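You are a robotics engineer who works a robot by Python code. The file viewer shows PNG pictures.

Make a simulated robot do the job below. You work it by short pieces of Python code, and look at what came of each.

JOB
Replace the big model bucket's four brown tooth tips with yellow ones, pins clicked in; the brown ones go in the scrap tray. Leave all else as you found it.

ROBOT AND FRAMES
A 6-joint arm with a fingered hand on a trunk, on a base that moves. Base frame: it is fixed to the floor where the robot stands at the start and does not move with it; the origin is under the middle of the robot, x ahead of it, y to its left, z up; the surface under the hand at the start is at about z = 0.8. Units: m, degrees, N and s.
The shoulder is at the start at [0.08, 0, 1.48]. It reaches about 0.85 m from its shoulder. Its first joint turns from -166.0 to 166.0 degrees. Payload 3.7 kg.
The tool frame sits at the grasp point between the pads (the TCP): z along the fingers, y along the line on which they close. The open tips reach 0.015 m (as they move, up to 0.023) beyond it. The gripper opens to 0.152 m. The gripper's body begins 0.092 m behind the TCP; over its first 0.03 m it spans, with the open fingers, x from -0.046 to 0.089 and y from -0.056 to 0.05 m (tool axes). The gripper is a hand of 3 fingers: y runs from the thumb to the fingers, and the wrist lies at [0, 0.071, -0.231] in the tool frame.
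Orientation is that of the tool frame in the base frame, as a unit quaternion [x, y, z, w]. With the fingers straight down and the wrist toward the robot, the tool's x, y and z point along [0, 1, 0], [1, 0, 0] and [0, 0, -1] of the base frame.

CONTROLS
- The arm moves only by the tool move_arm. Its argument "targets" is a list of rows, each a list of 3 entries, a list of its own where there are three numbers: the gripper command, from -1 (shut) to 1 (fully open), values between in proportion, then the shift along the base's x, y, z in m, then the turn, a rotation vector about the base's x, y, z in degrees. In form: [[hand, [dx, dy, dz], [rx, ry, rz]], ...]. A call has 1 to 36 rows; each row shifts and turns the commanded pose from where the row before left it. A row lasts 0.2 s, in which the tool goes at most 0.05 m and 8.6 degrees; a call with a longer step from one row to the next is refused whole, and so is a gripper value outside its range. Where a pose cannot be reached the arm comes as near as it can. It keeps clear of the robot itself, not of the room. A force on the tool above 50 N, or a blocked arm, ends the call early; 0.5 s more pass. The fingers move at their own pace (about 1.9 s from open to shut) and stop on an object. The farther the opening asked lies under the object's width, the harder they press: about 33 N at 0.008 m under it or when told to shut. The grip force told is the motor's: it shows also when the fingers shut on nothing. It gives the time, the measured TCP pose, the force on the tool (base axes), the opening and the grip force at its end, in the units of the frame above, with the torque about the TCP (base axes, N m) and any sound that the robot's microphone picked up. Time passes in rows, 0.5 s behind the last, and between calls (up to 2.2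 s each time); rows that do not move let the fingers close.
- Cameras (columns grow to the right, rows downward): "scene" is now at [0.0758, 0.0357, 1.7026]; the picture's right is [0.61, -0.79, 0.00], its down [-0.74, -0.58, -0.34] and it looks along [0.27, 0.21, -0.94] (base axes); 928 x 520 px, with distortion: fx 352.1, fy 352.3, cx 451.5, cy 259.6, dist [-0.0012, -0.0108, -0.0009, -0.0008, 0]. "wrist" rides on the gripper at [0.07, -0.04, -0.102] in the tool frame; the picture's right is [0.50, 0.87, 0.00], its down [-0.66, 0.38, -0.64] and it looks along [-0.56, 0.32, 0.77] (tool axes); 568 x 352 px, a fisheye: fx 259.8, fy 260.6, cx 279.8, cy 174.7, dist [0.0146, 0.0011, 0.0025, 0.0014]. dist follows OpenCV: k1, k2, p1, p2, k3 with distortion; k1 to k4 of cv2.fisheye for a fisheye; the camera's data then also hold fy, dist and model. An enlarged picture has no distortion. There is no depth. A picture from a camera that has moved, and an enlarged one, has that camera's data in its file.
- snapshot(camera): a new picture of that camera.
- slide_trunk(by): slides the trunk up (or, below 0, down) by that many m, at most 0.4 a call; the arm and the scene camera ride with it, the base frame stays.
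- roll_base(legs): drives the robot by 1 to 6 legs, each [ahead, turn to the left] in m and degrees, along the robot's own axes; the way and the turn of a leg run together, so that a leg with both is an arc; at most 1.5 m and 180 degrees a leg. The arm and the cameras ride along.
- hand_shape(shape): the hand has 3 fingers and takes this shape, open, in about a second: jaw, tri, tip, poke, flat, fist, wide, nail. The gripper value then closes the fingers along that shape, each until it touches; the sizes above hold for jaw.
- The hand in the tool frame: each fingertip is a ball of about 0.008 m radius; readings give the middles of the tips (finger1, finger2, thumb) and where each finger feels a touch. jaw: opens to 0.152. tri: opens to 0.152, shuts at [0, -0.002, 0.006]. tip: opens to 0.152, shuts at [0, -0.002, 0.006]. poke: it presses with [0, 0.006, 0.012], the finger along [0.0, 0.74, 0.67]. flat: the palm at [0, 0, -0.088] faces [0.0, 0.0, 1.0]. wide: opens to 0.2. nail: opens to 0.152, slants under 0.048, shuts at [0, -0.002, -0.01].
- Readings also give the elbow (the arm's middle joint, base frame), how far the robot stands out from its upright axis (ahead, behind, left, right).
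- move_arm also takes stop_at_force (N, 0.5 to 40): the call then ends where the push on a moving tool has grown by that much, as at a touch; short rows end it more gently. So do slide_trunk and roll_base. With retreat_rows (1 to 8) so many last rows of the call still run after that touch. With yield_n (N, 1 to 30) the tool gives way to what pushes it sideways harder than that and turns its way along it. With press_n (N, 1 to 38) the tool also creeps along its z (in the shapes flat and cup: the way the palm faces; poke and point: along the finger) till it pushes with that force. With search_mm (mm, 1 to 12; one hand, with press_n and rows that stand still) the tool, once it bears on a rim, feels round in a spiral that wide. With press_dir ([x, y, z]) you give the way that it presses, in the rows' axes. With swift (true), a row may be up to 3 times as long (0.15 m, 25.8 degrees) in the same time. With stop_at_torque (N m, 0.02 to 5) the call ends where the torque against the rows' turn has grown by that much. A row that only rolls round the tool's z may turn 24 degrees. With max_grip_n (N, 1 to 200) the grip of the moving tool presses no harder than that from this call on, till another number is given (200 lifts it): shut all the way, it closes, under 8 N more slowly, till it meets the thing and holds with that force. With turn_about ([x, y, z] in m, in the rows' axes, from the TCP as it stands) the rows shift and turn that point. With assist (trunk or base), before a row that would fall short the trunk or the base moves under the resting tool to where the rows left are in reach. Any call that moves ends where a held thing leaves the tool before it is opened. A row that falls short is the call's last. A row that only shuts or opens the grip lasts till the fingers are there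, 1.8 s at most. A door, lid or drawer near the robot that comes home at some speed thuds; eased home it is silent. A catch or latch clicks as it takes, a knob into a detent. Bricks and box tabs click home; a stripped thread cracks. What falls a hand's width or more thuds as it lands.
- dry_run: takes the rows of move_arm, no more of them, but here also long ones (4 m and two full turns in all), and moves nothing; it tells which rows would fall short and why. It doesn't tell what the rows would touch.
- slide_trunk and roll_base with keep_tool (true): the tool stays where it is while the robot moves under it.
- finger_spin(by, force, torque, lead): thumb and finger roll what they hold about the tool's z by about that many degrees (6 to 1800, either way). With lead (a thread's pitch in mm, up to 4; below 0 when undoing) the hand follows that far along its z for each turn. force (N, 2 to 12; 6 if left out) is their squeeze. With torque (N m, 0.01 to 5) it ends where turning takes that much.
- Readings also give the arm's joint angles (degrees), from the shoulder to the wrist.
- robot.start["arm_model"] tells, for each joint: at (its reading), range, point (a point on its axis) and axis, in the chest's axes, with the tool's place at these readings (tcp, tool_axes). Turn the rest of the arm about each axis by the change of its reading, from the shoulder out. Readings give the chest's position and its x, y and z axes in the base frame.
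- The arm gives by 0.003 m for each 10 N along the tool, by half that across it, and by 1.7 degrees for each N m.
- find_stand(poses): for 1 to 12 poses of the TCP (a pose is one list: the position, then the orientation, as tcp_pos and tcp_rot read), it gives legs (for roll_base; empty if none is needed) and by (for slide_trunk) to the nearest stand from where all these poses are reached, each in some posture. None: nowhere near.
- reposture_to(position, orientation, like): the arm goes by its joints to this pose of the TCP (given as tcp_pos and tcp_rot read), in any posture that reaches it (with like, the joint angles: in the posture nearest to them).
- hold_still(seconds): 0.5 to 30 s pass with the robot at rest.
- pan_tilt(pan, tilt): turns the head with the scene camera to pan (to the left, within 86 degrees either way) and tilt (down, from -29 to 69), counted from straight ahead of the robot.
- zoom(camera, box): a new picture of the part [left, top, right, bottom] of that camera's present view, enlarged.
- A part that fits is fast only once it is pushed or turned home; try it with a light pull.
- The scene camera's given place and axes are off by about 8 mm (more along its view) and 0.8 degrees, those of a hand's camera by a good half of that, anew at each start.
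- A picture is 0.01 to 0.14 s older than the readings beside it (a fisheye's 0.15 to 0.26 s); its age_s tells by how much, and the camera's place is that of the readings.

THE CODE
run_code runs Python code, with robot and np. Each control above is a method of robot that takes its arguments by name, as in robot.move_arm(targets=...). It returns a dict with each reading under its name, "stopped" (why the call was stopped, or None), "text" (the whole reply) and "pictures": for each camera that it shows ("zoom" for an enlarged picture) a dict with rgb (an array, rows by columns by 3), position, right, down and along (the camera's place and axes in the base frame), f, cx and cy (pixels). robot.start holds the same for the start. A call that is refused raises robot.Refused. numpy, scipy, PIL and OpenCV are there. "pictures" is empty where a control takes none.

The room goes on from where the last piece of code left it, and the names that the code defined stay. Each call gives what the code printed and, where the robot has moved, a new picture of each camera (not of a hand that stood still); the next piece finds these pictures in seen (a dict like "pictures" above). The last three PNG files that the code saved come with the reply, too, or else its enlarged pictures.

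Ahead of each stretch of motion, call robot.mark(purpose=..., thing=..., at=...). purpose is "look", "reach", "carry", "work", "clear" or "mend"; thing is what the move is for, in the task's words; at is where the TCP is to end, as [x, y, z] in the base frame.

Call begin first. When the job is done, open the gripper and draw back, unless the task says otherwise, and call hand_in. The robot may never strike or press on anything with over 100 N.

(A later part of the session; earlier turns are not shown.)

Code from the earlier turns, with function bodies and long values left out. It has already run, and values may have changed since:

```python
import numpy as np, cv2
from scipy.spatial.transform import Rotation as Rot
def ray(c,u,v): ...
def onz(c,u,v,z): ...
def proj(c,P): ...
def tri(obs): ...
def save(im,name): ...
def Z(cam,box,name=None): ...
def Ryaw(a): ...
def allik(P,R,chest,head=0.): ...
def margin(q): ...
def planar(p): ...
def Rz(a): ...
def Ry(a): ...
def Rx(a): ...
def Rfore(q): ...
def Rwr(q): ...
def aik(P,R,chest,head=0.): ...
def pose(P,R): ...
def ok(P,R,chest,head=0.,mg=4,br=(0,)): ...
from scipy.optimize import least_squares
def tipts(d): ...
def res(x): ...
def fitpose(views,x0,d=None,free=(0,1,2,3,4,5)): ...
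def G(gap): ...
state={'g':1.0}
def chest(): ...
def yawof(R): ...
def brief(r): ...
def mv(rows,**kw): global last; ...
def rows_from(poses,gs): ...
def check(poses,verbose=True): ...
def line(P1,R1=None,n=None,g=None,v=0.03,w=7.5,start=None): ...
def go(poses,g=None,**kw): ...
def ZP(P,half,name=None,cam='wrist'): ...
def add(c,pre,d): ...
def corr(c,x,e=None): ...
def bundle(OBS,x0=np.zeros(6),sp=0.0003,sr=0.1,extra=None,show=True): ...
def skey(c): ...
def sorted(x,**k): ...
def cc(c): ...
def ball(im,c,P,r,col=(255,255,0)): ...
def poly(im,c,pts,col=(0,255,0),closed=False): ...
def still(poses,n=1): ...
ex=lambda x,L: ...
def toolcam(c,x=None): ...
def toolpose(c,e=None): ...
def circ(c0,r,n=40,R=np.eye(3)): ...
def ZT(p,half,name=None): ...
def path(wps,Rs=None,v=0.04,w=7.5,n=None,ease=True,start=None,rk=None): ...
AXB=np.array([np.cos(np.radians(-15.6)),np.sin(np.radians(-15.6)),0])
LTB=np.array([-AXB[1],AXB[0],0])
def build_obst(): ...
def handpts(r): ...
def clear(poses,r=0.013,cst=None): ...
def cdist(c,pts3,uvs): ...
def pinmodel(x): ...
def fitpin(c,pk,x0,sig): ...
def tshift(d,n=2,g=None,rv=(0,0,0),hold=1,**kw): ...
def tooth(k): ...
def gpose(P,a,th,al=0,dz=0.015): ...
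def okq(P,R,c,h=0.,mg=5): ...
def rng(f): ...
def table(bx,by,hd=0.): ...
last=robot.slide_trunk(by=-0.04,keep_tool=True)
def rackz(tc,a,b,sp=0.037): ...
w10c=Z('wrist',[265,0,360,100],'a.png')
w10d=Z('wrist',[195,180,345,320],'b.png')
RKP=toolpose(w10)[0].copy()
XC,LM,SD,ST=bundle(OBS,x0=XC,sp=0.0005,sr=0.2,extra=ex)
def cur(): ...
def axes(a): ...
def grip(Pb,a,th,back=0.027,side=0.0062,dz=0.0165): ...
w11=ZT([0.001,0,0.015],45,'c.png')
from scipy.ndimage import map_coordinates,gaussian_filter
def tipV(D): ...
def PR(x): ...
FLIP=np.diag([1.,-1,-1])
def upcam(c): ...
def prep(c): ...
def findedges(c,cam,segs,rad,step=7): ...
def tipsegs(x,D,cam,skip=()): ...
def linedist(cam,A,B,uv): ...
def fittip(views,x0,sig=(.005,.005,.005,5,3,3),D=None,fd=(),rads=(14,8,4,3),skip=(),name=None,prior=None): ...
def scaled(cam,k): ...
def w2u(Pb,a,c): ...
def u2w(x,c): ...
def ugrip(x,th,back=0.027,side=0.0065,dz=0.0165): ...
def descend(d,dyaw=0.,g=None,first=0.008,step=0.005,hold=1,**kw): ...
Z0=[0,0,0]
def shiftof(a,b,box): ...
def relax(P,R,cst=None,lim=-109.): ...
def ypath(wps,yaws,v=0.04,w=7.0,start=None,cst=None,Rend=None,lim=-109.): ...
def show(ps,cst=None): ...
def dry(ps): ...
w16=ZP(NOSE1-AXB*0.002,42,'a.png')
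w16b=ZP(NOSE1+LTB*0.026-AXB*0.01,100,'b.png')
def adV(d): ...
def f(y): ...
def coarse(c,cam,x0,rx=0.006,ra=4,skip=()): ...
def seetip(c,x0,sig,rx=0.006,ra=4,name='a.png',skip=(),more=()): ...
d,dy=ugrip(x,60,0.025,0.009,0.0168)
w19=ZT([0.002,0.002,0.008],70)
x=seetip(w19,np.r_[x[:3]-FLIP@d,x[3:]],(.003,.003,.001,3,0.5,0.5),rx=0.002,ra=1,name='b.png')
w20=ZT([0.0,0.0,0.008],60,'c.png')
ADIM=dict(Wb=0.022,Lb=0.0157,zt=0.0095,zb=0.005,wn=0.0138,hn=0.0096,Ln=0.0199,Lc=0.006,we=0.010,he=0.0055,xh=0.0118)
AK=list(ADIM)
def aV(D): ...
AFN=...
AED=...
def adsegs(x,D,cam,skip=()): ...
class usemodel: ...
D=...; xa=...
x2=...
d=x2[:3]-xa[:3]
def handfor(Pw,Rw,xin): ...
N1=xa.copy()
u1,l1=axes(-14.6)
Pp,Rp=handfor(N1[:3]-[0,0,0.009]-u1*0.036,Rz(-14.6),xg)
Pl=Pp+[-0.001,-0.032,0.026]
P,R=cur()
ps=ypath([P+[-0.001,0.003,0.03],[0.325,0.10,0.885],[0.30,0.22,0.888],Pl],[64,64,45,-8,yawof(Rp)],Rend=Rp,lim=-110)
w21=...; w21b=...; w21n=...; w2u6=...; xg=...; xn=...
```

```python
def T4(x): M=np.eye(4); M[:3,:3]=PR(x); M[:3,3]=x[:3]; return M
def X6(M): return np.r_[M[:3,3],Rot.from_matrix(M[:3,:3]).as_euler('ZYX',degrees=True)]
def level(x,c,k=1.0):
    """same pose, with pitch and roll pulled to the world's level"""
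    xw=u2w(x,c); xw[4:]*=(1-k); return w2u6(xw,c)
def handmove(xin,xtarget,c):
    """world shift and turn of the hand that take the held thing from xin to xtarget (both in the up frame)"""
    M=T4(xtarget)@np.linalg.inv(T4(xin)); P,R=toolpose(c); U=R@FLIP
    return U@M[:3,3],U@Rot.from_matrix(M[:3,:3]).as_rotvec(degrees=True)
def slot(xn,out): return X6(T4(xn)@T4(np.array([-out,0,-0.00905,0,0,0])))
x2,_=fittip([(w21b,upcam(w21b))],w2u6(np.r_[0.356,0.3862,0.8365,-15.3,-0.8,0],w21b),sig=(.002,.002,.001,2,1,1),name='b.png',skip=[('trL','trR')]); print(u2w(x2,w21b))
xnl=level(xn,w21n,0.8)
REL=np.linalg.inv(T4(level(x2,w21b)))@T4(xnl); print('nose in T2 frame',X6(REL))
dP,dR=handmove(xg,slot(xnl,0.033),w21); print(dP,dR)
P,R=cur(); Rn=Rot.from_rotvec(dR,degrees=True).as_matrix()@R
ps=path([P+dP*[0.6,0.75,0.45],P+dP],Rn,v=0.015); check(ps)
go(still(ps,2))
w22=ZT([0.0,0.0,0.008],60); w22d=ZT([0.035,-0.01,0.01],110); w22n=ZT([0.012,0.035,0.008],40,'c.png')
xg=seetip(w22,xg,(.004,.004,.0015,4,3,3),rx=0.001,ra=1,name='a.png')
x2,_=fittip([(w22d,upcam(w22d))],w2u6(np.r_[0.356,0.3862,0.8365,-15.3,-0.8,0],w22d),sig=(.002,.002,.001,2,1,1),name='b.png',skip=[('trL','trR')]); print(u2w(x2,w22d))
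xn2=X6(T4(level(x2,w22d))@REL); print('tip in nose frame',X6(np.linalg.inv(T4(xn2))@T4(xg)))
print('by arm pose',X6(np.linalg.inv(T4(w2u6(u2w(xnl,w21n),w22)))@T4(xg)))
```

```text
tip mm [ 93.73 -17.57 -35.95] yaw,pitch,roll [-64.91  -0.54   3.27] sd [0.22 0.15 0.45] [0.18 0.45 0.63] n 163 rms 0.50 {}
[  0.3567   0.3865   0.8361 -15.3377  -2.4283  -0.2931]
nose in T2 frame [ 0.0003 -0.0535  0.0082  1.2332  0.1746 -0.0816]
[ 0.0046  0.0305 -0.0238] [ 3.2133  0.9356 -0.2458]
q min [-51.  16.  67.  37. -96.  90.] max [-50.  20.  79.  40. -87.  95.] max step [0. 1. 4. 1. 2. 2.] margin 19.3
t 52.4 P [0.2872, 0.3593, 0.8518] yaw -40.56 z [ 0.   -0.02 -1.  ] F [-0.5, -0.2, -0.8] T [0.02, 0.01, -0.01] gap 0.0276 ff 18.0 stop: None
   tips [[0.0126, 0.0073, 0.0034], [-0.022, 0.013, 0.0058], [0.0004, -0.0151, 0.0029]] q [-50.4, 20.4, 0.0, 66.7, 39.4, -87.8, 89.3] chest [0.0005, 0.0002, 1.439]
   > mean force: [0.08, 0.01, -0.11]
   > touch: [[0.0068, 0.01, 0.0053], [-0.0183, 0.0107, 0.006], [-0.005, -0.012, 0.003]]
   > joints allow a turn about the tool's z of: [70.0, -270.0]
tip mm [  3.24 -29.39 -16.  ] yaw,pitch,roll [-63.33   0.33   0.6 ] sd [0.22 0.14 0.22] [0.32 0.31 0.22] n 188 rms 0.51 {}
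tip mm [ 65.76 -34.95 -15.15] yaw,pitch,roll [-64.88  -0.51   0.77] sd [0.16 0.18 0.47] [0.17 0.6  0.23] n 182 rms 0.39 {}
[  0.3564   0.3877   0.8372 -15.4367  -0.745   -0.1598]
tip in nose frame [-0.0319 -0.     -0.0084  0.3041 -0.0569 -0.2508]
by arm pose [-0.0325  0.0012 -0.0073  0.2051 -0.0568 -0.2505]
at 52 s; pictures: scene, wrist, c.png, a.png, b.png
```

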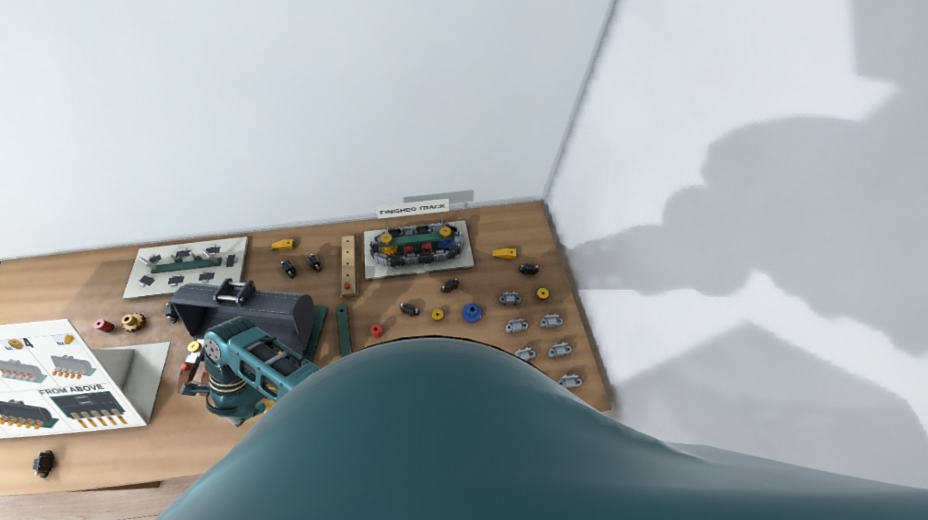

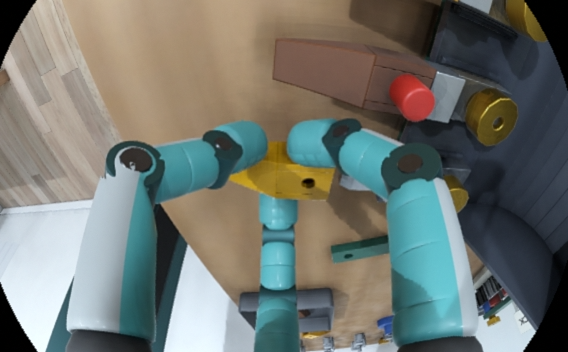

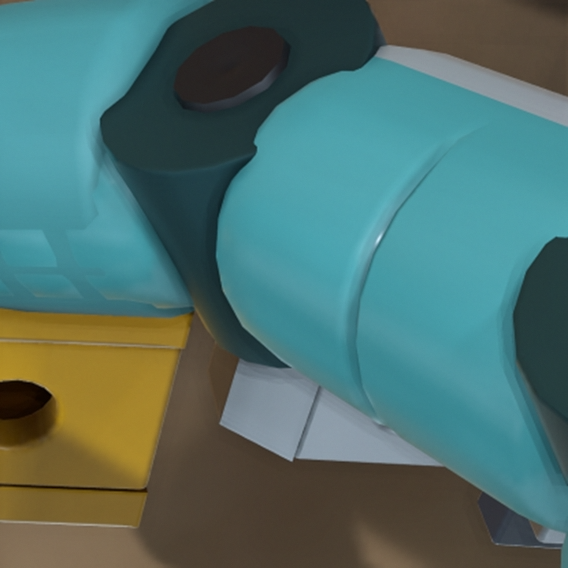

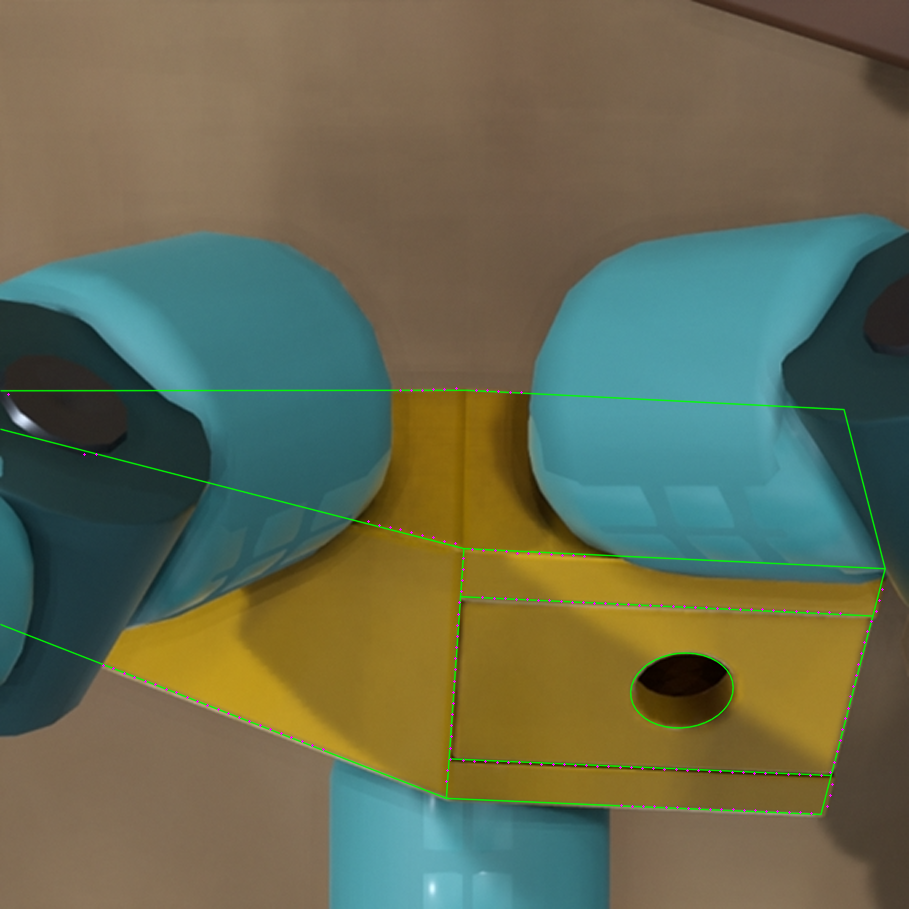

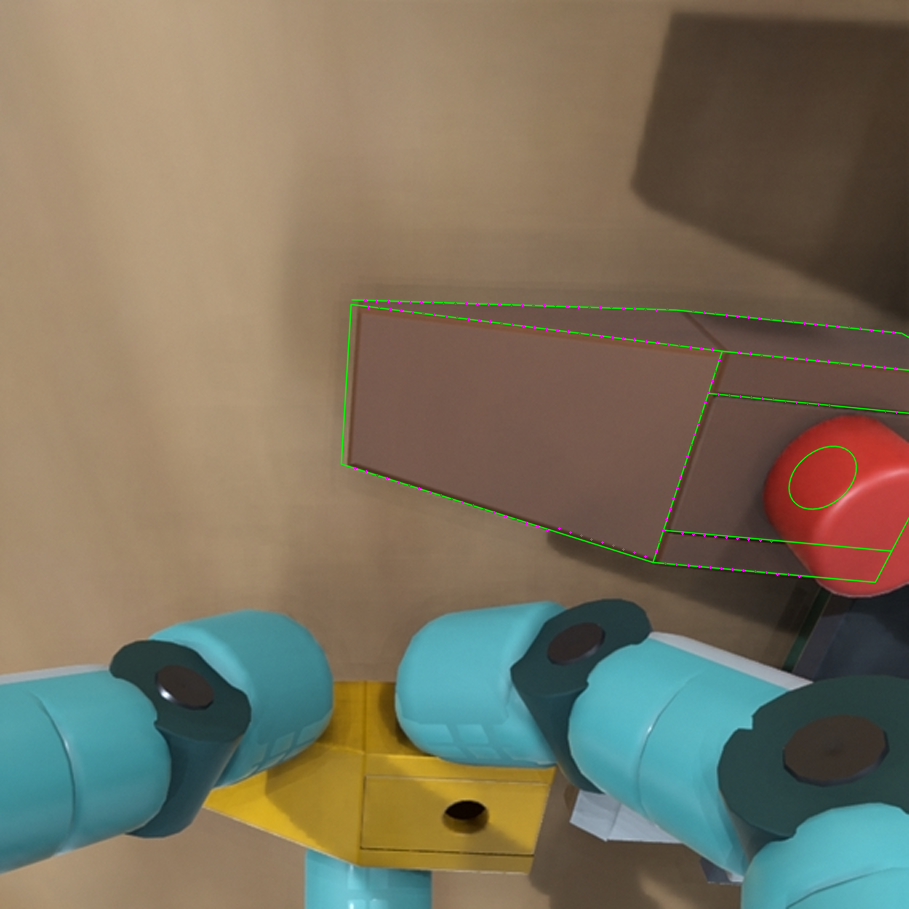

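```python
cam=upcam(w22n); V=aV(ADIM)
def f(y):
    M=T4(xg)@np.linalg.inv(T4(np.r_[y,0.25,-0.06,-0.25]))
    return np.r_[np.concatenate([proj(cam,M[:3,:3]@V[k]+M[:3,3])[0]-uv for k,uv in dict(ncR=(294,460),eR=(220,424)).items()])/2,(y-[-0.0322,0.0005,-0.008])/0.0007]
s=least_squares(f,[-0.0322,0.0005,-0.008],x_scale=0.001); print(s.x*1000,s.fun)
```

```text
[-32.9295   0.8842  -8.6111] [ 0.1801 -0.1304 -0.4141 -0.1116 -1.0421  0.5488 -0.8731]
at 52 s; pictures: none, as the robot has not moved
```

```python
def pushon(a,dl,dz,dist,force=7,extra=0.003):
    u,l=axes(a); rows=[[state['g'],list(map(float,u*0.003+l*dl+[0,0,dz])),Z0]]
    rest=dist+extra-0.003; n=int(np.ceil((rest-0.008)/0.004))
    rows+=[[state['g'],list(map(float,u*(rest-0.008)/n)),Z0]]*n+[[state['g'],list(map(float,u*0.002)),Z0]]*4
    return mv(rows,stop_at_force=force)
robot.mark(purpose='work',thing='slide the yellow tooth tip onto the first nose',at=list(cur()[0]+axes(-14.3)[0]*0.033))
r=pushon(-14.3,-0.0008,-0.00045,0.033)
w23=ZT([0.006,0.012,0.008],55,'a.png'); print(toolpose(w23)[0])
```

```text
t 55.3 P [0.3202, 0.3501, 0.8522] yaw -40.56 z [-0.002 -0.019 -1.   ] F [-5.3, 1.8, -1.1] T [0.02, 0.02, -0.09] gap 0.0279 ff 17.8 stop: None
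   tips [[0.0126, 0.0073, 0.0034], [-0.022, 0.013, 0.0058], [0.0004, -0.0151, 0.0029]] q [-46.1, 23.6, 0.0, 61.3, 39.4, -88.9, 84.7] chest [-0.0006, 0.002, 1.4392]
   > touch: [[0.0073, 0.0097, 0.0056], [-0.018, 0.0111, 0.0057], [-0.0048, -0.0119, 0.0031]]
   > joints allow a turn about the tool's z of: [70.0, -60.0]
[0.319  0.3502 0.8527]
at 55 s; pictures: scene, wrist, a.png
```

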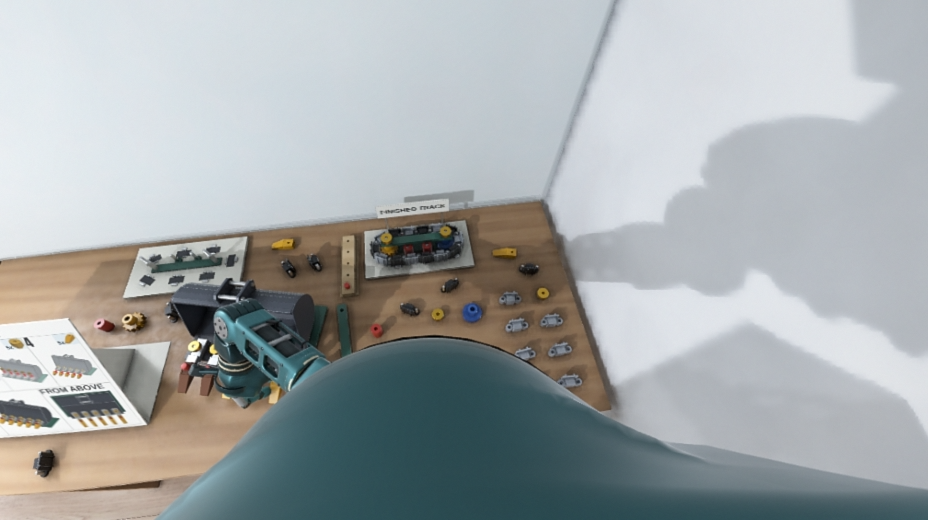

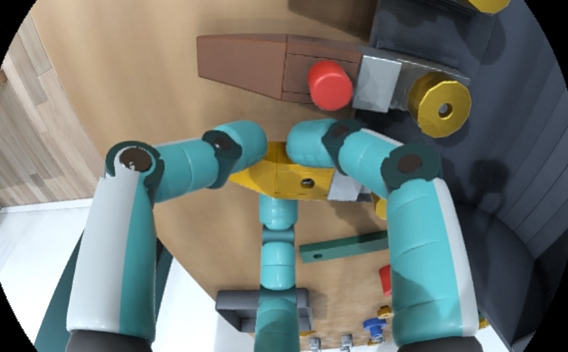

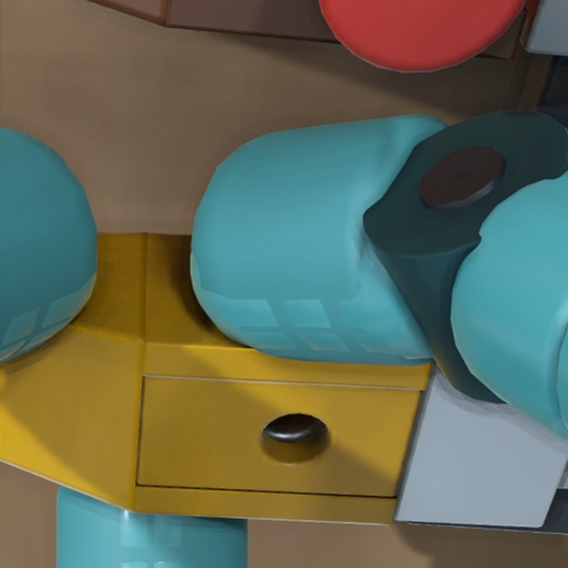

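```python
pk11=dict(bot=[(217,268),(232,240),(262,221),(300,215),(340,222),(372,243),(385,270)],top=[(210,375),(220,412),(250,441),(300,455),(350,441),(381,412),(391,372)])
xp,e,im=fitpin(w11,pk11,[0,0,0.016,0,0,0.007,0.014,0.0026,0.011],[.002,.002,.0005,0.5,0.5,.0002,.0006,.0001,.0001])
Pt,Rt=toolpose(w11); PINR=Pt+Rt@xp[:3]; print('parked pin',PINR)
P,R=cur()
robot.mark(purpose='clear',thing='yellow tooth tip on the first nose',at=list(P+[0,0,0.03]))
mv([[G(0.046),Z0,Z0],[G(0.046),list(map(float,-LTB*0.003-AXB*0.002)),Z0]])
w24=ZT([0.004,0.004,0.008],75,'a.png')
P,R=cur(); tgt=np.array([PINR[0],PINR[1],0.8355+0.022])
ps=ypath([P+[0,0,0.028],[0.338,0.29,0.908],[0.41,0.195,0.925],[0.51,0.178,0.905],tgt],[-41,-41,-58,-88,-103,-105.5]); check(ps); clear(ps[3:],0.025); dry(ps)
```

```text
pin [ 1.5   1.27 15.9   0.13  0.01  7.24 14.27  2.6  11.  ] end [ 1.5023  1.2396 26.905 ] rms 0.6701628757657753
parked pin [0.5457 0.1845 0.8187]
t 57.8 P [0.3184, 0.3456, 0.8508] yaw -40.56 z [-0.002 -0.019 -1.   ] F [-0.4, -0.2, -0.3] T [0.03, -0.01, 0.01] gap 0.0457 ff 0.1 stop: None
   tips [[0.027, 0.0162, 0.0059], [-0.0269, 0.0156, 0.0062], [-0.0003, -0.0303, 0.0059]] q [-46.0, 23.0, 0.0, 62.2, 39.4, -89.2, 84.9] chest [-0.0013, -0.0007, 1.44]
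   > joints allow a turn about the tool's z of: [70.0, -70.0]
q min [-46.   9.  47.  36. -96.  85.] max [-15.  32.  98.  40. -63. 117.] max step [ 5.  6. 13.  2.  8.  6.] margin 18.8
clearance (np.float64(0.0221), 2, 8, array([0.41 , 0.253, 0.962]), array([0.436, 0.276, 0.95 ]))
dry: every row is in reach
at 58 s; pictures: scene, wrist, a.png
```

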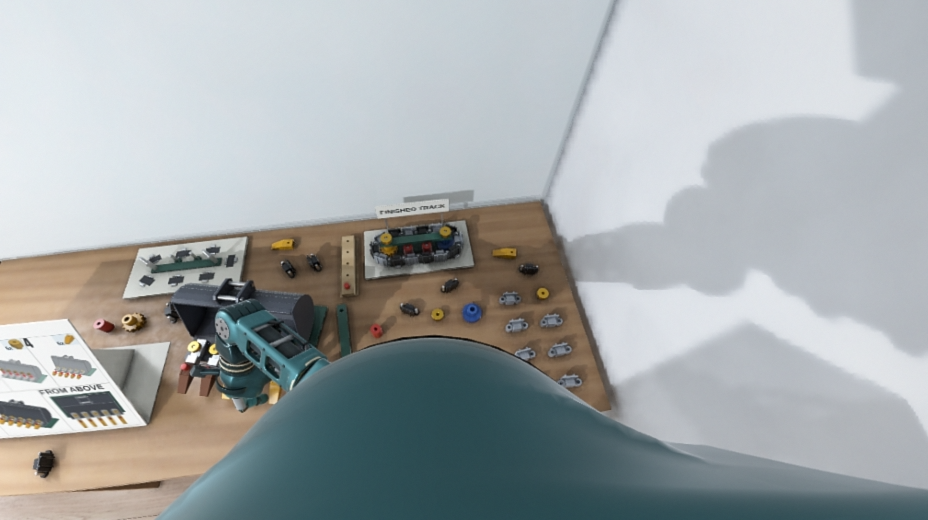

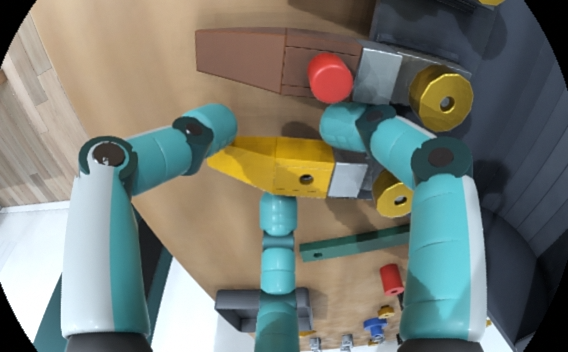

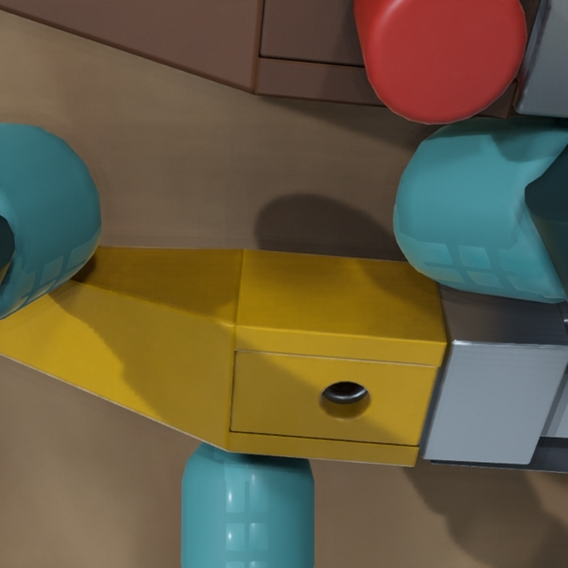

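```python
def up(h=0.024):
    P,R=cur(); return [(P,R),(P+[0,0,h*0.4],R),(P+[0,0,h],R)]
def ypath2(pre,wps,yaws,**kw):
    q=ypath(wps,yaws,start=pre[-1],**kw); return pre+q[1:]
ps=ypath2(up(0.024),[[0.338,0.295,0.906],[0.41,0.195,0.925],[0.51,0.178,0.905],tgt],[-41,-56,-88,-103,-105.5]); check(ps); clear(ps[3:],0.025)
robot.mark(purpose='reach',thing='red pin in the pin block',at=[float(PINR[0]),float(PINR[1]),0.8355])
go(still(ps,1),[G(0.046)]*4+[G(0.030)]*30,max_grip_n=200)
w25=ZT([0,0,0.03],45,'a.png')
def autopin(c,x0,sig=(.003,.003,.0007,0.5,0.5),name=None):
    """fit the pin head's red outline (parts next to fingers left out)"""
    tc=toolcam(c); lab=cv2.cvtColor(cv2.GaussianBlur(c['rgb'],(0,0),0.8).astype(np.float32)/255,cv2.COLOR_RGB2Lab)
    red=(lab[...,1]>16)&(lab[...,1]>0.75*lab[...,2]+3); teal=(lab[...,1]<-4)&(lab[...,2]<8)
    n,lb,st,cen=cv2.connectedComponentsWithStats(cv2.morphologyEx(red.astype(np.uint8),cv2.MORPH_OPEN,np.ones((5,5))))
    u=proj(tc,np.array(x0[:3])-[0,0,0.007])[0]; k=min([i for i in range(1,n) if st[i,4]>1500],key=lambda i: np.linalg.norm(cen[i]-u))
    ct=max(cv2.findContours((lb==k).astype(np.uint8),cv2.RETR_EXTERNAL,cv2.CHAIN_APPROX_NONE)[0],key=len)[:,0,:]
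    bad=cv2.dilate(teal.astype(np.uint8),np.ones((13,13)))>0
    pts=np.array([p for p in ct[::3] if not bad[p[1],p[0]] and 2<p[0]<565 and 2<p[1]<565],float)
    x0=np.array(x0,float); sig=np.array(sig)
    def hull(x):
        Rp=Rx(x[3])@Ry(x[4]); a=Rp[:,2]; b=np.array(x[:3])
        Q=np.vstack([circ(b-a*h,r,48,Rp) for h,r in PINPROF]); q=proj(tc,Q)
        from scipy.spatial import ConvexHull
        return q,ConvexHull(q)
    def f(x):
        q,h=hull(x); r=(pts@h.equations[:,:2].T+h.equations[:,2]).max(1)+0.5
        return np.r_[r/(1+(r/1.5)**2)**0.3/3,(x-x0)/sig]
    s=least_squares(f,x0,x_scale=[.001]*3+[1,1]); x=s.x
    print('pin base mm',(x[:3]*1000).round(2),'tilt',x[3:].round(2),'n',len(pts),'rms %.2f'%(3*np.sqrt(np.mean(s.fun[:-5]**2))))
    if name:
        im=c['rgb'].copy(); q,h=hull(x); cv2.polylines(im,[np.round(q[h.vertices]*16).astype(np.int32)],True,(0,255,0),1,cv2.LINE_AA,4)
        Rp=Rx(x[3])@Ry(x[4]); poly(im,tc,circ(x[:3]+Rp[:,2]*SHL,0.0026,R=Rp),(255,255,0))
        for p in pts: cv2.circle(im,(int(p[0]),int(p[1])),1,(255,0,255),-1)
        save(im,name)
    return x
PINPROF=[(0,0.0071),(0.0131,0.0071),(0.0138,0.0068),(0.0141,0.0061)]; SHL=0.0109
print(autopin(w11,[0.0015,0.001,0.016,0,0],name='b.png'))
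Pt,Rt=toolpose(w25); xp=autopin(w25,np.r_[Rt.T@(PINR-Pt),0,0],name='c.png'); print(Rt.T@(PINR-Pt))
```

```text
q min [-46.   9.  47.  36. -96.  85.] max [-15.  32.  98.  40. -63. 117.] max step [ 5.  6. 14.  2.  8.  5.] margin 18.8
clearance (np.float64(0.0187), 3, 8, array([0.411, 0.258, 0.961]), array([0.436, 0.276, 0.95 ]))
t 61.0 P [0.5469, 0.185, 0.8569] yaw -105.29 z [-0.002 -0.002 -1.   ] F [0.4, 0.8, 0.4] T [-0.01, -0.01, 0.02] gap 0.0298 ff 0.0 stop: None
   tips [[0.0192, 0.0104, 0.0058], [-0.0198, 0.012, 0.0068], [-0.0004, -0.0228, 0.0055]] q [-14.5, 32.4, 0.0, 47.1, 38.6, -63.2, 106.9] chest [-0.001, -0.0005, 1.44]
   > joints allow a turn about the tool's z of: [40.0, -20.0]
pin base mm [ 0.64  1.74 16.86] tilt [-0.11 -0.13] n 213 rms 2.07
[ 0.0006  0.0017  0.0169 -0.1095 -0.1342]
pin base mm [ 0.86 -2.4  41.58] tilt [ 0.02 -0.52] n 179 rms 0.98
[-0.0012 -0.0006  0.0397]
at 61 s; pictures: scene, wrist, a.png, b.png, c.png
```

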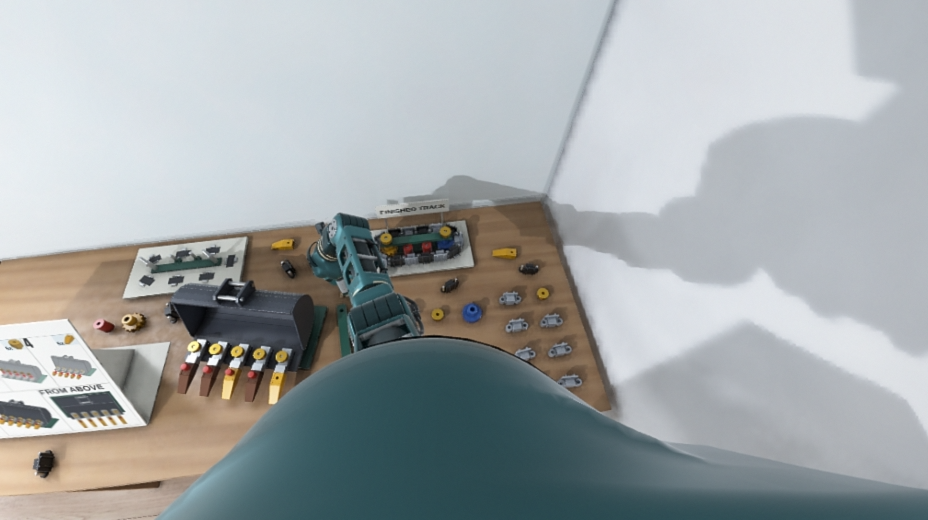

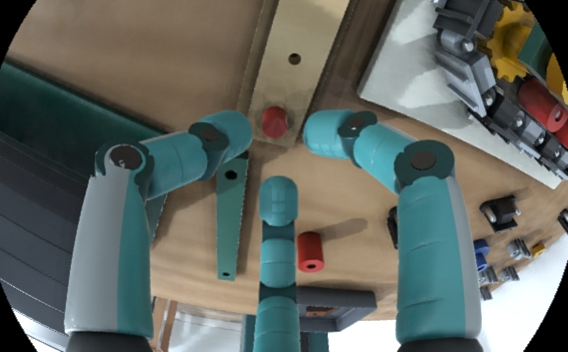

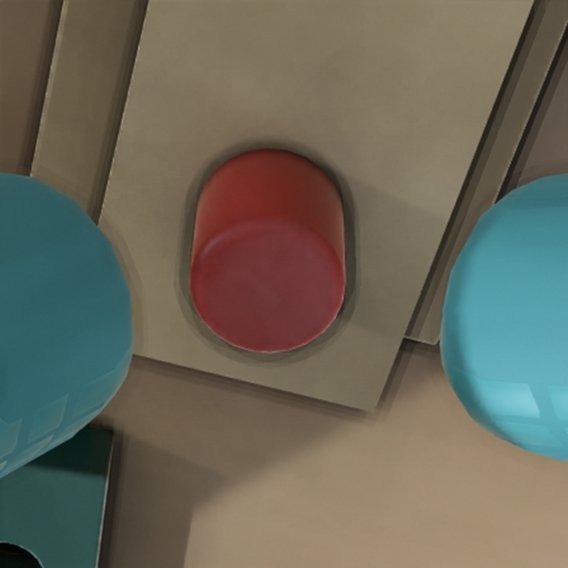

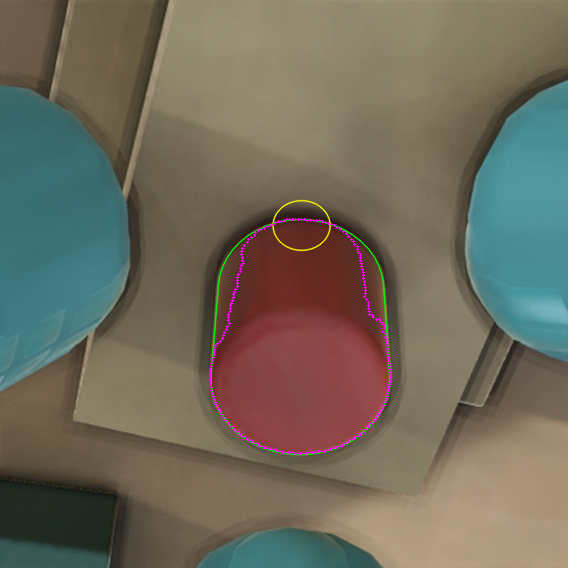

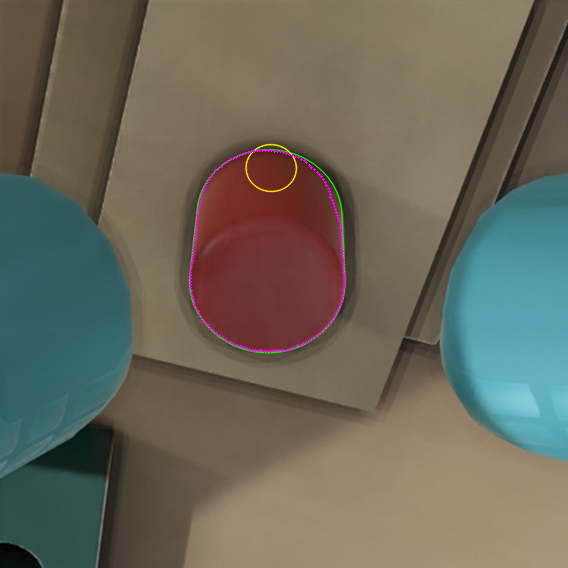

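```python
GC=np.array([0.0002,0.0008])
descend([0.0013-GC[0],-0.0027-GC[1],0.0232],first=0.005,hold=1,stop_at_force=3)
w26=ZT([0,0,0.012],45,'a.png'); print(toolpose(w26)[0],toolpose(w25)[0],RKP)
xp=autopin(w26,[0,0,0.0167,0,0],sig=(.003,.003,.0002,0.3,0.3),name='c.png')
```

```text
t 62.5 P [0.5495, 0.1886, 0.8346] yaw -105.29 z [ 0. -0. -1.] F [1.0, 0.3, -0.4] T [0.0, 0.02, -0.01] gap 0.0298 ff 0.0 stop: None
   tips [[0.0192, 0.0104, 0.0058], [-0.0198, 0.012, 0.0068], [-0.0004, -0.0228, 0.0055]] q [-14.9, 36.6, 0.0, 33.6, 42.2, -55.7, 100.0] chest [-0.0011, -0.0005, 1.44]
   > joints allow a turn about the tool's z of: [40.0, -10.0]
[0.5477 0.1868 0.8347] [0.5467 0.1838 0.8584] [0.5449 0.186  0.8349]
pin base mm [-0.03  3.29 17.12] tilt [-0.08 -0.21] n 210 rms 2.62
at 62 s; pictures: scene, wrist, a.png, c.png
```

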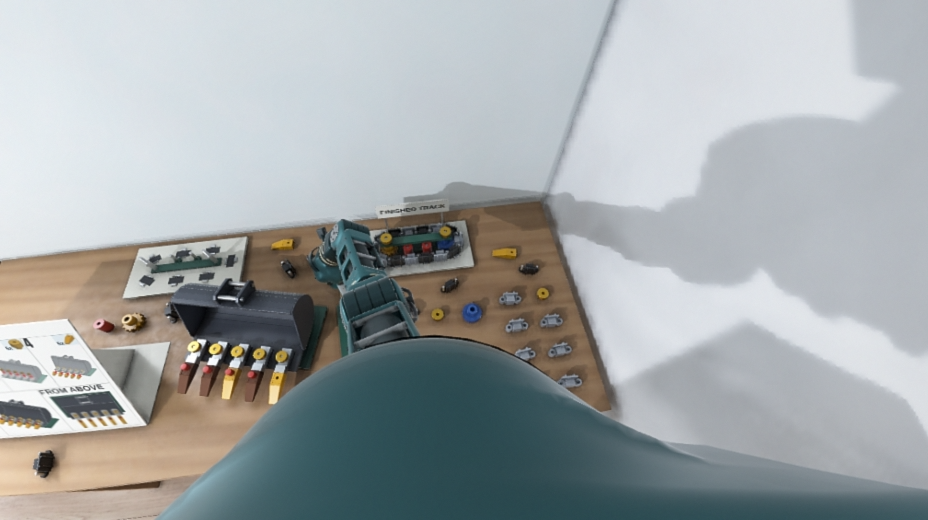

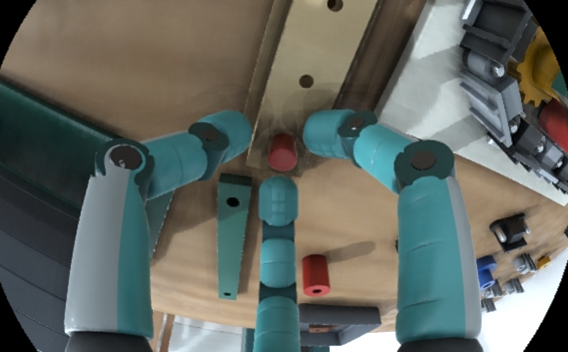

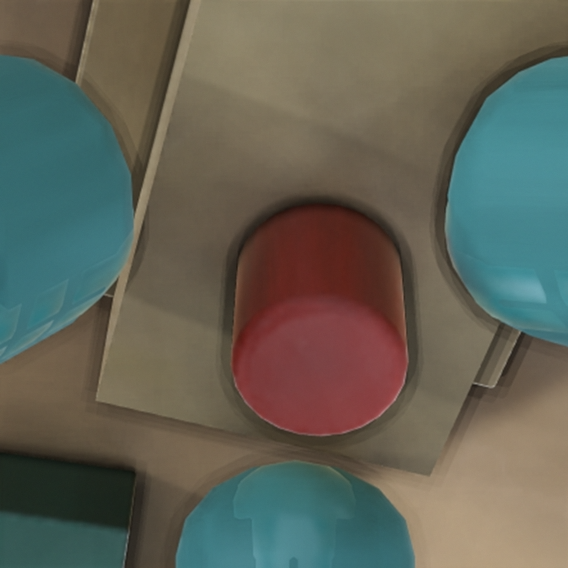

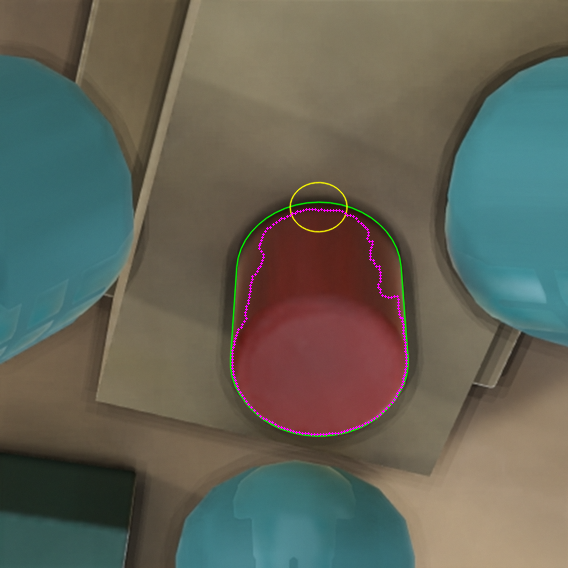

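```python
P,R=cur(); D=R@np.array([-0.0001,0.0024,0.0])
r=mv([[G(0.030),list(map(float,D)),Z0],[G(0.030),Z0,Z0]]+[[-1,Z0,Z0]]*3,max_grip_n=20)
w27=ZT([0.001,0,0.016],32,'a.png')
```

```text
t 64.7 P [0.5484, 0.1856, 0.8343] yaw -105.29 z [-0.002 -0.002 -1.   ] F [-0.7, 0.4, 0.2] T [-0.06, 0.04, 0.01] gap 0.0151 ff 14.6 stop: None
   tips [[0.0053, 0.0021, 0.004], [-0.0137, 0.008, 0.0036], [0.0001, -0.0123, 0.0047]] q [-14.6, 36.2, 0.0, 34.3, 42.1, -56.1, 100.1] chest [-0.0011, -0.0005, 1.4399]
   > mean force: [0.26, -0.27, 1.01]
   > touch: [[0.0001, -0.0004, 0.0052], [-0.0106, 0.003, 0.0033], [-0.0036, -0.008, 0.0051]]
   > joints allow a turn about the tool's z of: [40.0, -10.0]
at 65 s; pictures: scene, wrist, a.png
```

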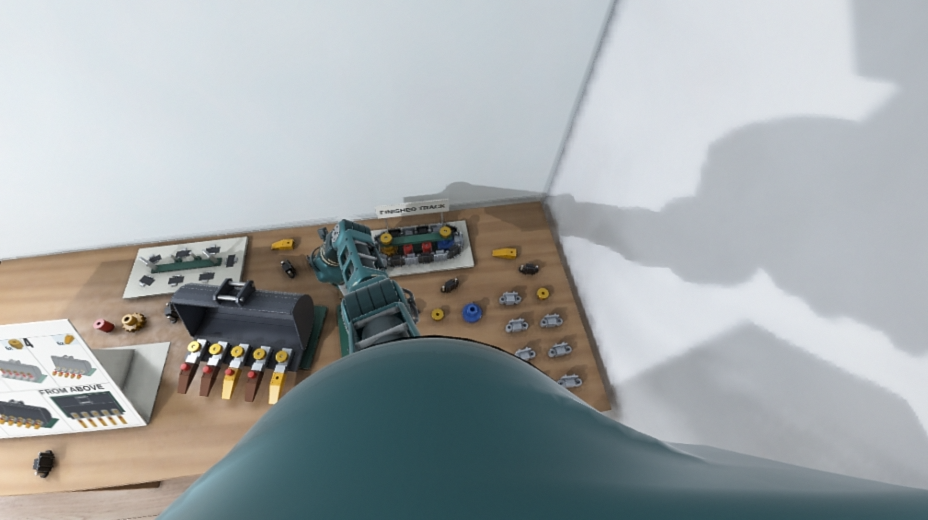

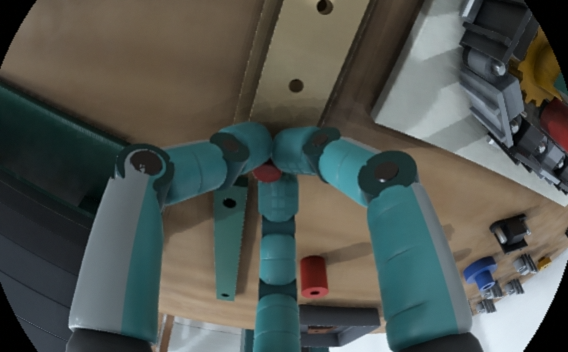

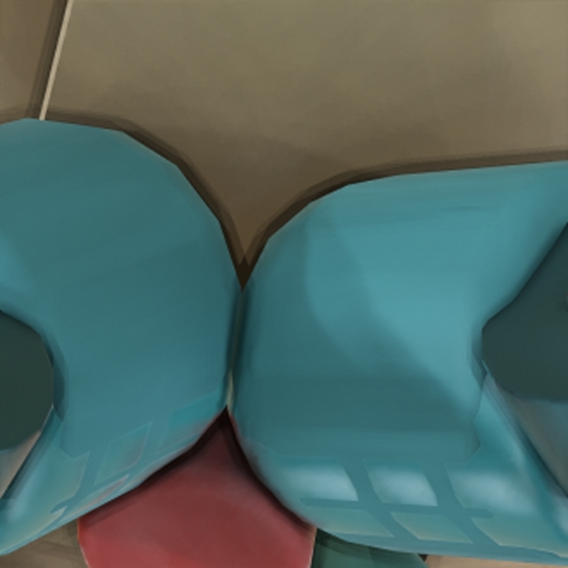

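```python
w27b=ZT([-0.003,0,0.008],45,'a.png')
w27c=Z('wrist',[265,0,360,100],'b.png')
W27=seen['wrist']; c=dict(W27,cam='wrist',tcp_pos=np.array(last['tcp_pos']))
print(toolpose(W27)[0])
for nm,uv,z in (('hole2',(296,86),0.819),('hole3',(324,7),0.819),('gb',(230,203),0.812),('red',(314,292),0.835)): print(nm,onz(corr(c,XC),*uv,z))
print('before',onz(corr(w10c,XC),220,458.5,0.819),onz(corr(w10d,XC),159,88,0.812),onz(corr(w10d,XC),455,413,0.835))
for k in (w25,w26): pass
```

```text
[0.5477 0.1869 0.8342]
hole2 [0.5807 0.1866 0.819 ]
hole3 [0.6183 0.1857 0.819 ]
gb [0.4893 0.2048 0.812 ]
red [0.4174 0.1194 0.835 ]
before [0.5829 0.1835 0.819 ] [0.4873 0.204  0.812 ] [0.4138 0.1161 0.835 ]
at 65 s; pictures: a.png, b.png
```

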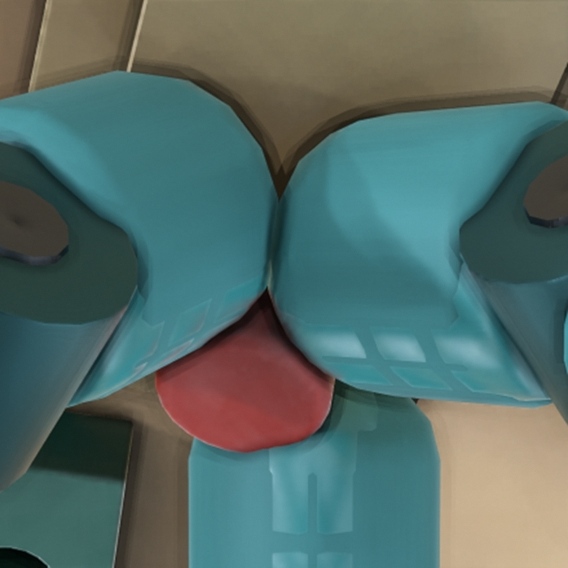

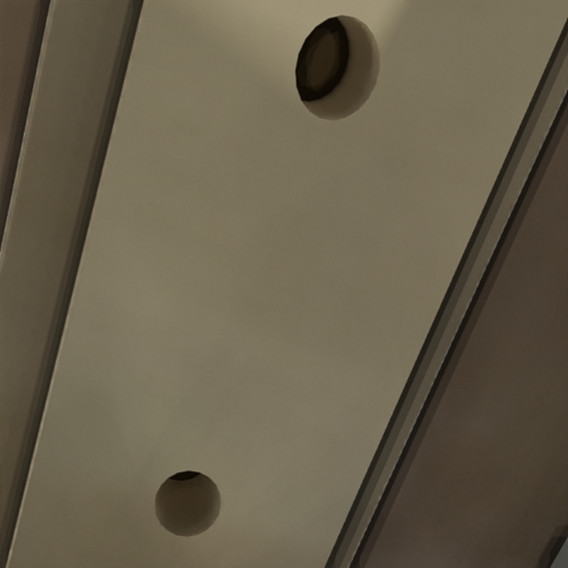

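```python
robot.mark(purpose='mend',thing='grip on the red pin in the pin block',at=list(cur()[0]+[-0.005,0.003,0]))
P,R=cur(); D=R@np.array([-0.0052,-0.0018,0.0])
r=mv([[G(0.028),Z0,Z0],[G(0.028),list(map(float,D)),Z0]]+[[G(0.028),Z0,Z0]]*2,max_grip_n=200)
w28=ZT([0,0,0.012],45,'a.png')
def pinedges(c,x0,sig=(.003,.003,.0003,0.5,0.5),name=None,rads=(16,8,4,3),shaft=False):
    """fit the pin head's outline by edges; x0 = head-bottom centre (tool frame), tilts"""
    from scipy.spatial import ConvexHull
    tc=toolcam(c); lab=cv2.cvtColor(c['rgb'].astype(np.float32)/255,cv2.COLOR_RGB2Lab); lab=np.dstack([gaussian_filter(lab[...,k],1.0) for k in range(3)])
    teal=cv2.dilate(cv2.morphologyEx(((lab[...,1]<-5)&(lab[...,2]<6)).astype(np.uint8),cv2.MORPH_OPEN,np.ones((3,3))),np.ones((9,9)))>0
    x0=np.array(x0,float); sig=np.array(sig); x=x0.copy()
    def hull(x):
        Rp=Rx(x[3])@Ry(x[4]); q=proj(tc,np.vstack([circ(x[:3]-Rp[:,2]*h,r,48,Rp) for h,r in PINPROF])); return q,ConvexHull(q)
    for rad in rads:
        q,h=hull(x); v=q[h.vertices]; v=np.vstack([v,v[:1]]); L=np.r_[0,np.cumsum(np.linalg.norm(np.diff(v,axis=0),axis=1))]; pts=[]; s=np.arange(-rad,rad+.01,.5)
        for t in np.arange(0,L[-1],5):
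            p=np.array([np.interp(t,L,v[:,k]) for k in (0,1)]); n=h.equations[(h.equations[:,:2]@p+h.equations[:,2]).argmax(),:2]; ln=p+np.outer(s,n)
            if ln.min()<2 or ln.max()>565 or teal[np.round(ln[:,1]).astype(int),np.round(ln[:,0]).astype(int)].any(): continue
            a=map_coordinates(lab[...,1],[ln[:,1],ln[:,0]],order=1); g=np.r_[0,a[:-2]-a[2:],0]; k=g.argmax()
            if g[k]>0.9 and 1<k<len(s)-2: pts.append(ln[k])
        pts=np.array(pts)
        def f(y):
            q,h=hull(y); r=(pts@h.equations[:,:2].T+h.equations[:,2]).max(1); return np.r_[r/(1+(r/1.2)**2)**0.35/2.5,(y-x0)/sig]
        sol=least_squares(f,x,x_scale=[.001]*3+[1,1]); x=sol.x
    Rp=Rx(x[3])@Ry(x[4]); e=x[:3]+Rp[:,2]*SHL
    print('pin base mm',(x[:3]*1000).round(2),'tilt',x[3:].round(2),'end',(e*1000).round(2),'n',len(pts),'rms %.2f'%(2.5*np.sqrt(np.mean(sol.fun[:-5]**2))))
    if name:
        im=c['rgb'].copy(); q,h=hull(x); cv2.polylines(im,[np.round(q[h.vertices]*16).astype(np.int32)],True,(0,255,0),1,cv2.LINE_AA,4)
        poly(im,tc,circ(e,0.0026,R=Rp),(255,255,0))
        for p in pts: cv2.circle(im,(int(round(p[0])),int(round(p[1]))),1,(255,0,255),-1)
        save(im,name)
    return x,e
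x0=autopin(w28,[0,0,0.0167,0,0],sig=(.003,.003,.0002,0.3,0.3))
xp,e=pinedges(w28,np.r_[x0[:2],0.0165,0,0],name='b.png')
pinedges(w11,[0.001,0.0015,0.016,0,0],sig=(.003,.003,.002,0.3,0.3))
```

```text
t 66.4 P [0.544, 0.189, 0.8336] yaw -105.29 z [-0.    -0.002 -1.   ] F [0.1, 0.8, 1.0] T [-0.01, 0.02, 0.02] gap 0.0277 ff 0.0 stop: None
   tips [[0.0175, 0.0113, 0.0057], [-0.0189, 0.0115, 0.0056], [-0.0002, -0.0222, 0.0056]] q [-15.2, 34.9, 0.0, 37.0, 41.4, -56.8, 101.6] chest [-0.0013, -0.0004, 1.4399]
   > mean force: [-0.39, -0.1, 0.73]
   > touch: [[0.0168, 0.0102, 0.0161], -, -]
   > joints allow a turn about the tool's z of: [40.0, -10.0]
pin base mm [-2.22  2.2  17.09] tilt [-0.01 -0.3 ] n 213 rms 2.40
pin base mm [-1.6   1.89 16.62] tilt [-0.08 -0.19] end [-1.64  1.91 27.52] n 133 rms 0.43
pin base mm [ 1.63  1.14 15.54] tilt [-0.02 -0.03] end [ 1.62  1.14 26.44] n 138 rms 0.37
at 66 s; pictures: scene, wrist, a.png, b.png
```

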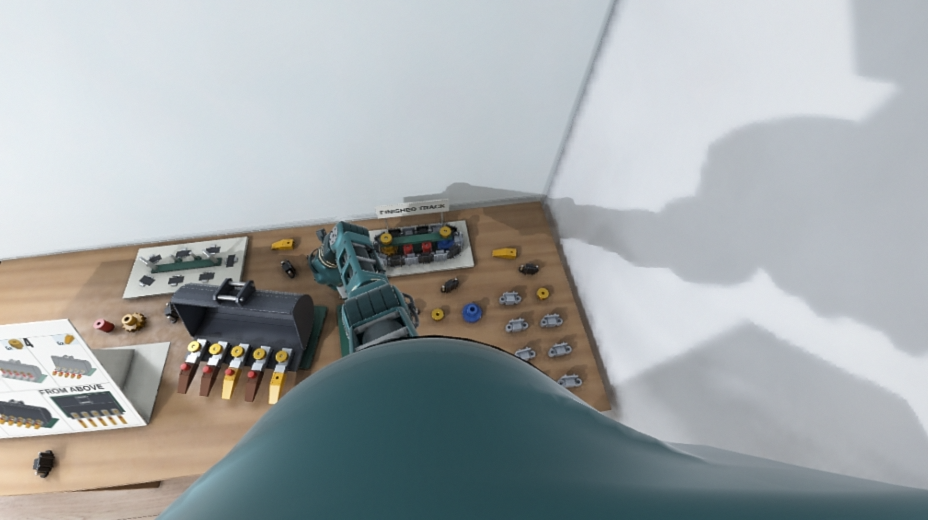

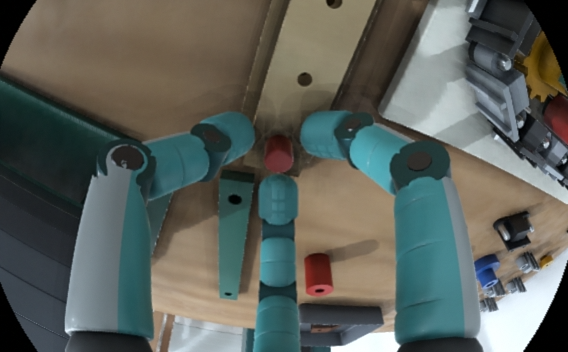

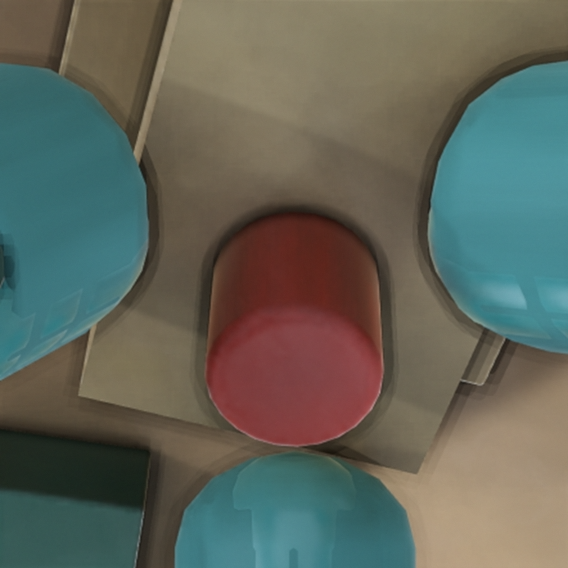

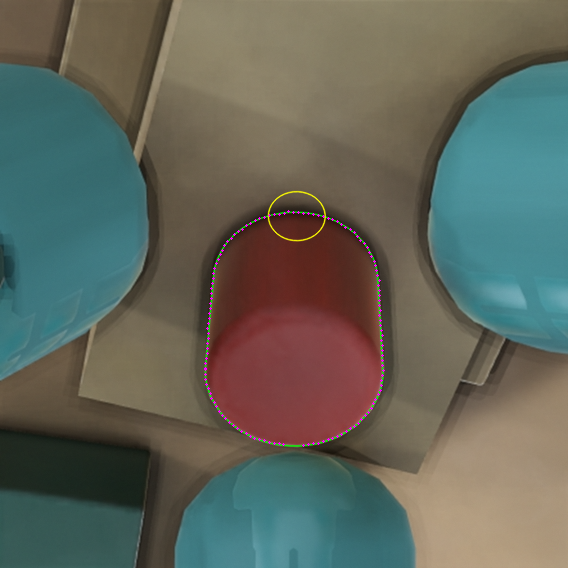

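```python
P,R=cur(); D=R@np.array([-0.0015,0.001,0.0])
r=mv([[G(0.028),list(map(float,D)),Z0]]+[[G(0.009),Z0,Z0]]*3)
w29=ZT([0.001,0,0.014],36,'a.png')
xp,e=pinedges(w29,[0,0.0008,0.016,0,0],sig=(.003,.003,.0004,1.5,1.5),name='b.png')
```

```text
t 68.1 P [0.5431, 0.1875, 0.835] yaw -105.29 z [-0.    -0.002 -1.   ] F [0.5, 0.7, 0.2] T [-0.04, 0.0, 0.01] gap 0.0164 ff 21.3 stop: None
   tips [[0.0116, 0.006, 0.0043], [-0.0091, 0.0047, 0.0036], [0.0004, -0.013, 0.0052]] q [-15.1, 34.4, 0.0, 37.9, 41.2, -57.1, 101.9] chest [-0.0011, -0.0005, 1.44]
   > mean force: [-0.01, 0.01, 0.05]
   > touch: [[0.0071, 0.0027, 0.0025], [-0.0042, 0.0018, 0.0035], [0.0013, -0.0074, 0.0035]]
   > joints allow a turn about the tool's z of: [40.0, -10.0]
pin base mm [-0.31  0.45 16.  ] tilt [0.02 0.01] end [-0.31  0.44 26.9 ] n 24 rms 0.32
at 68 s; pictures: scene, wrist, a.png, b.png
```

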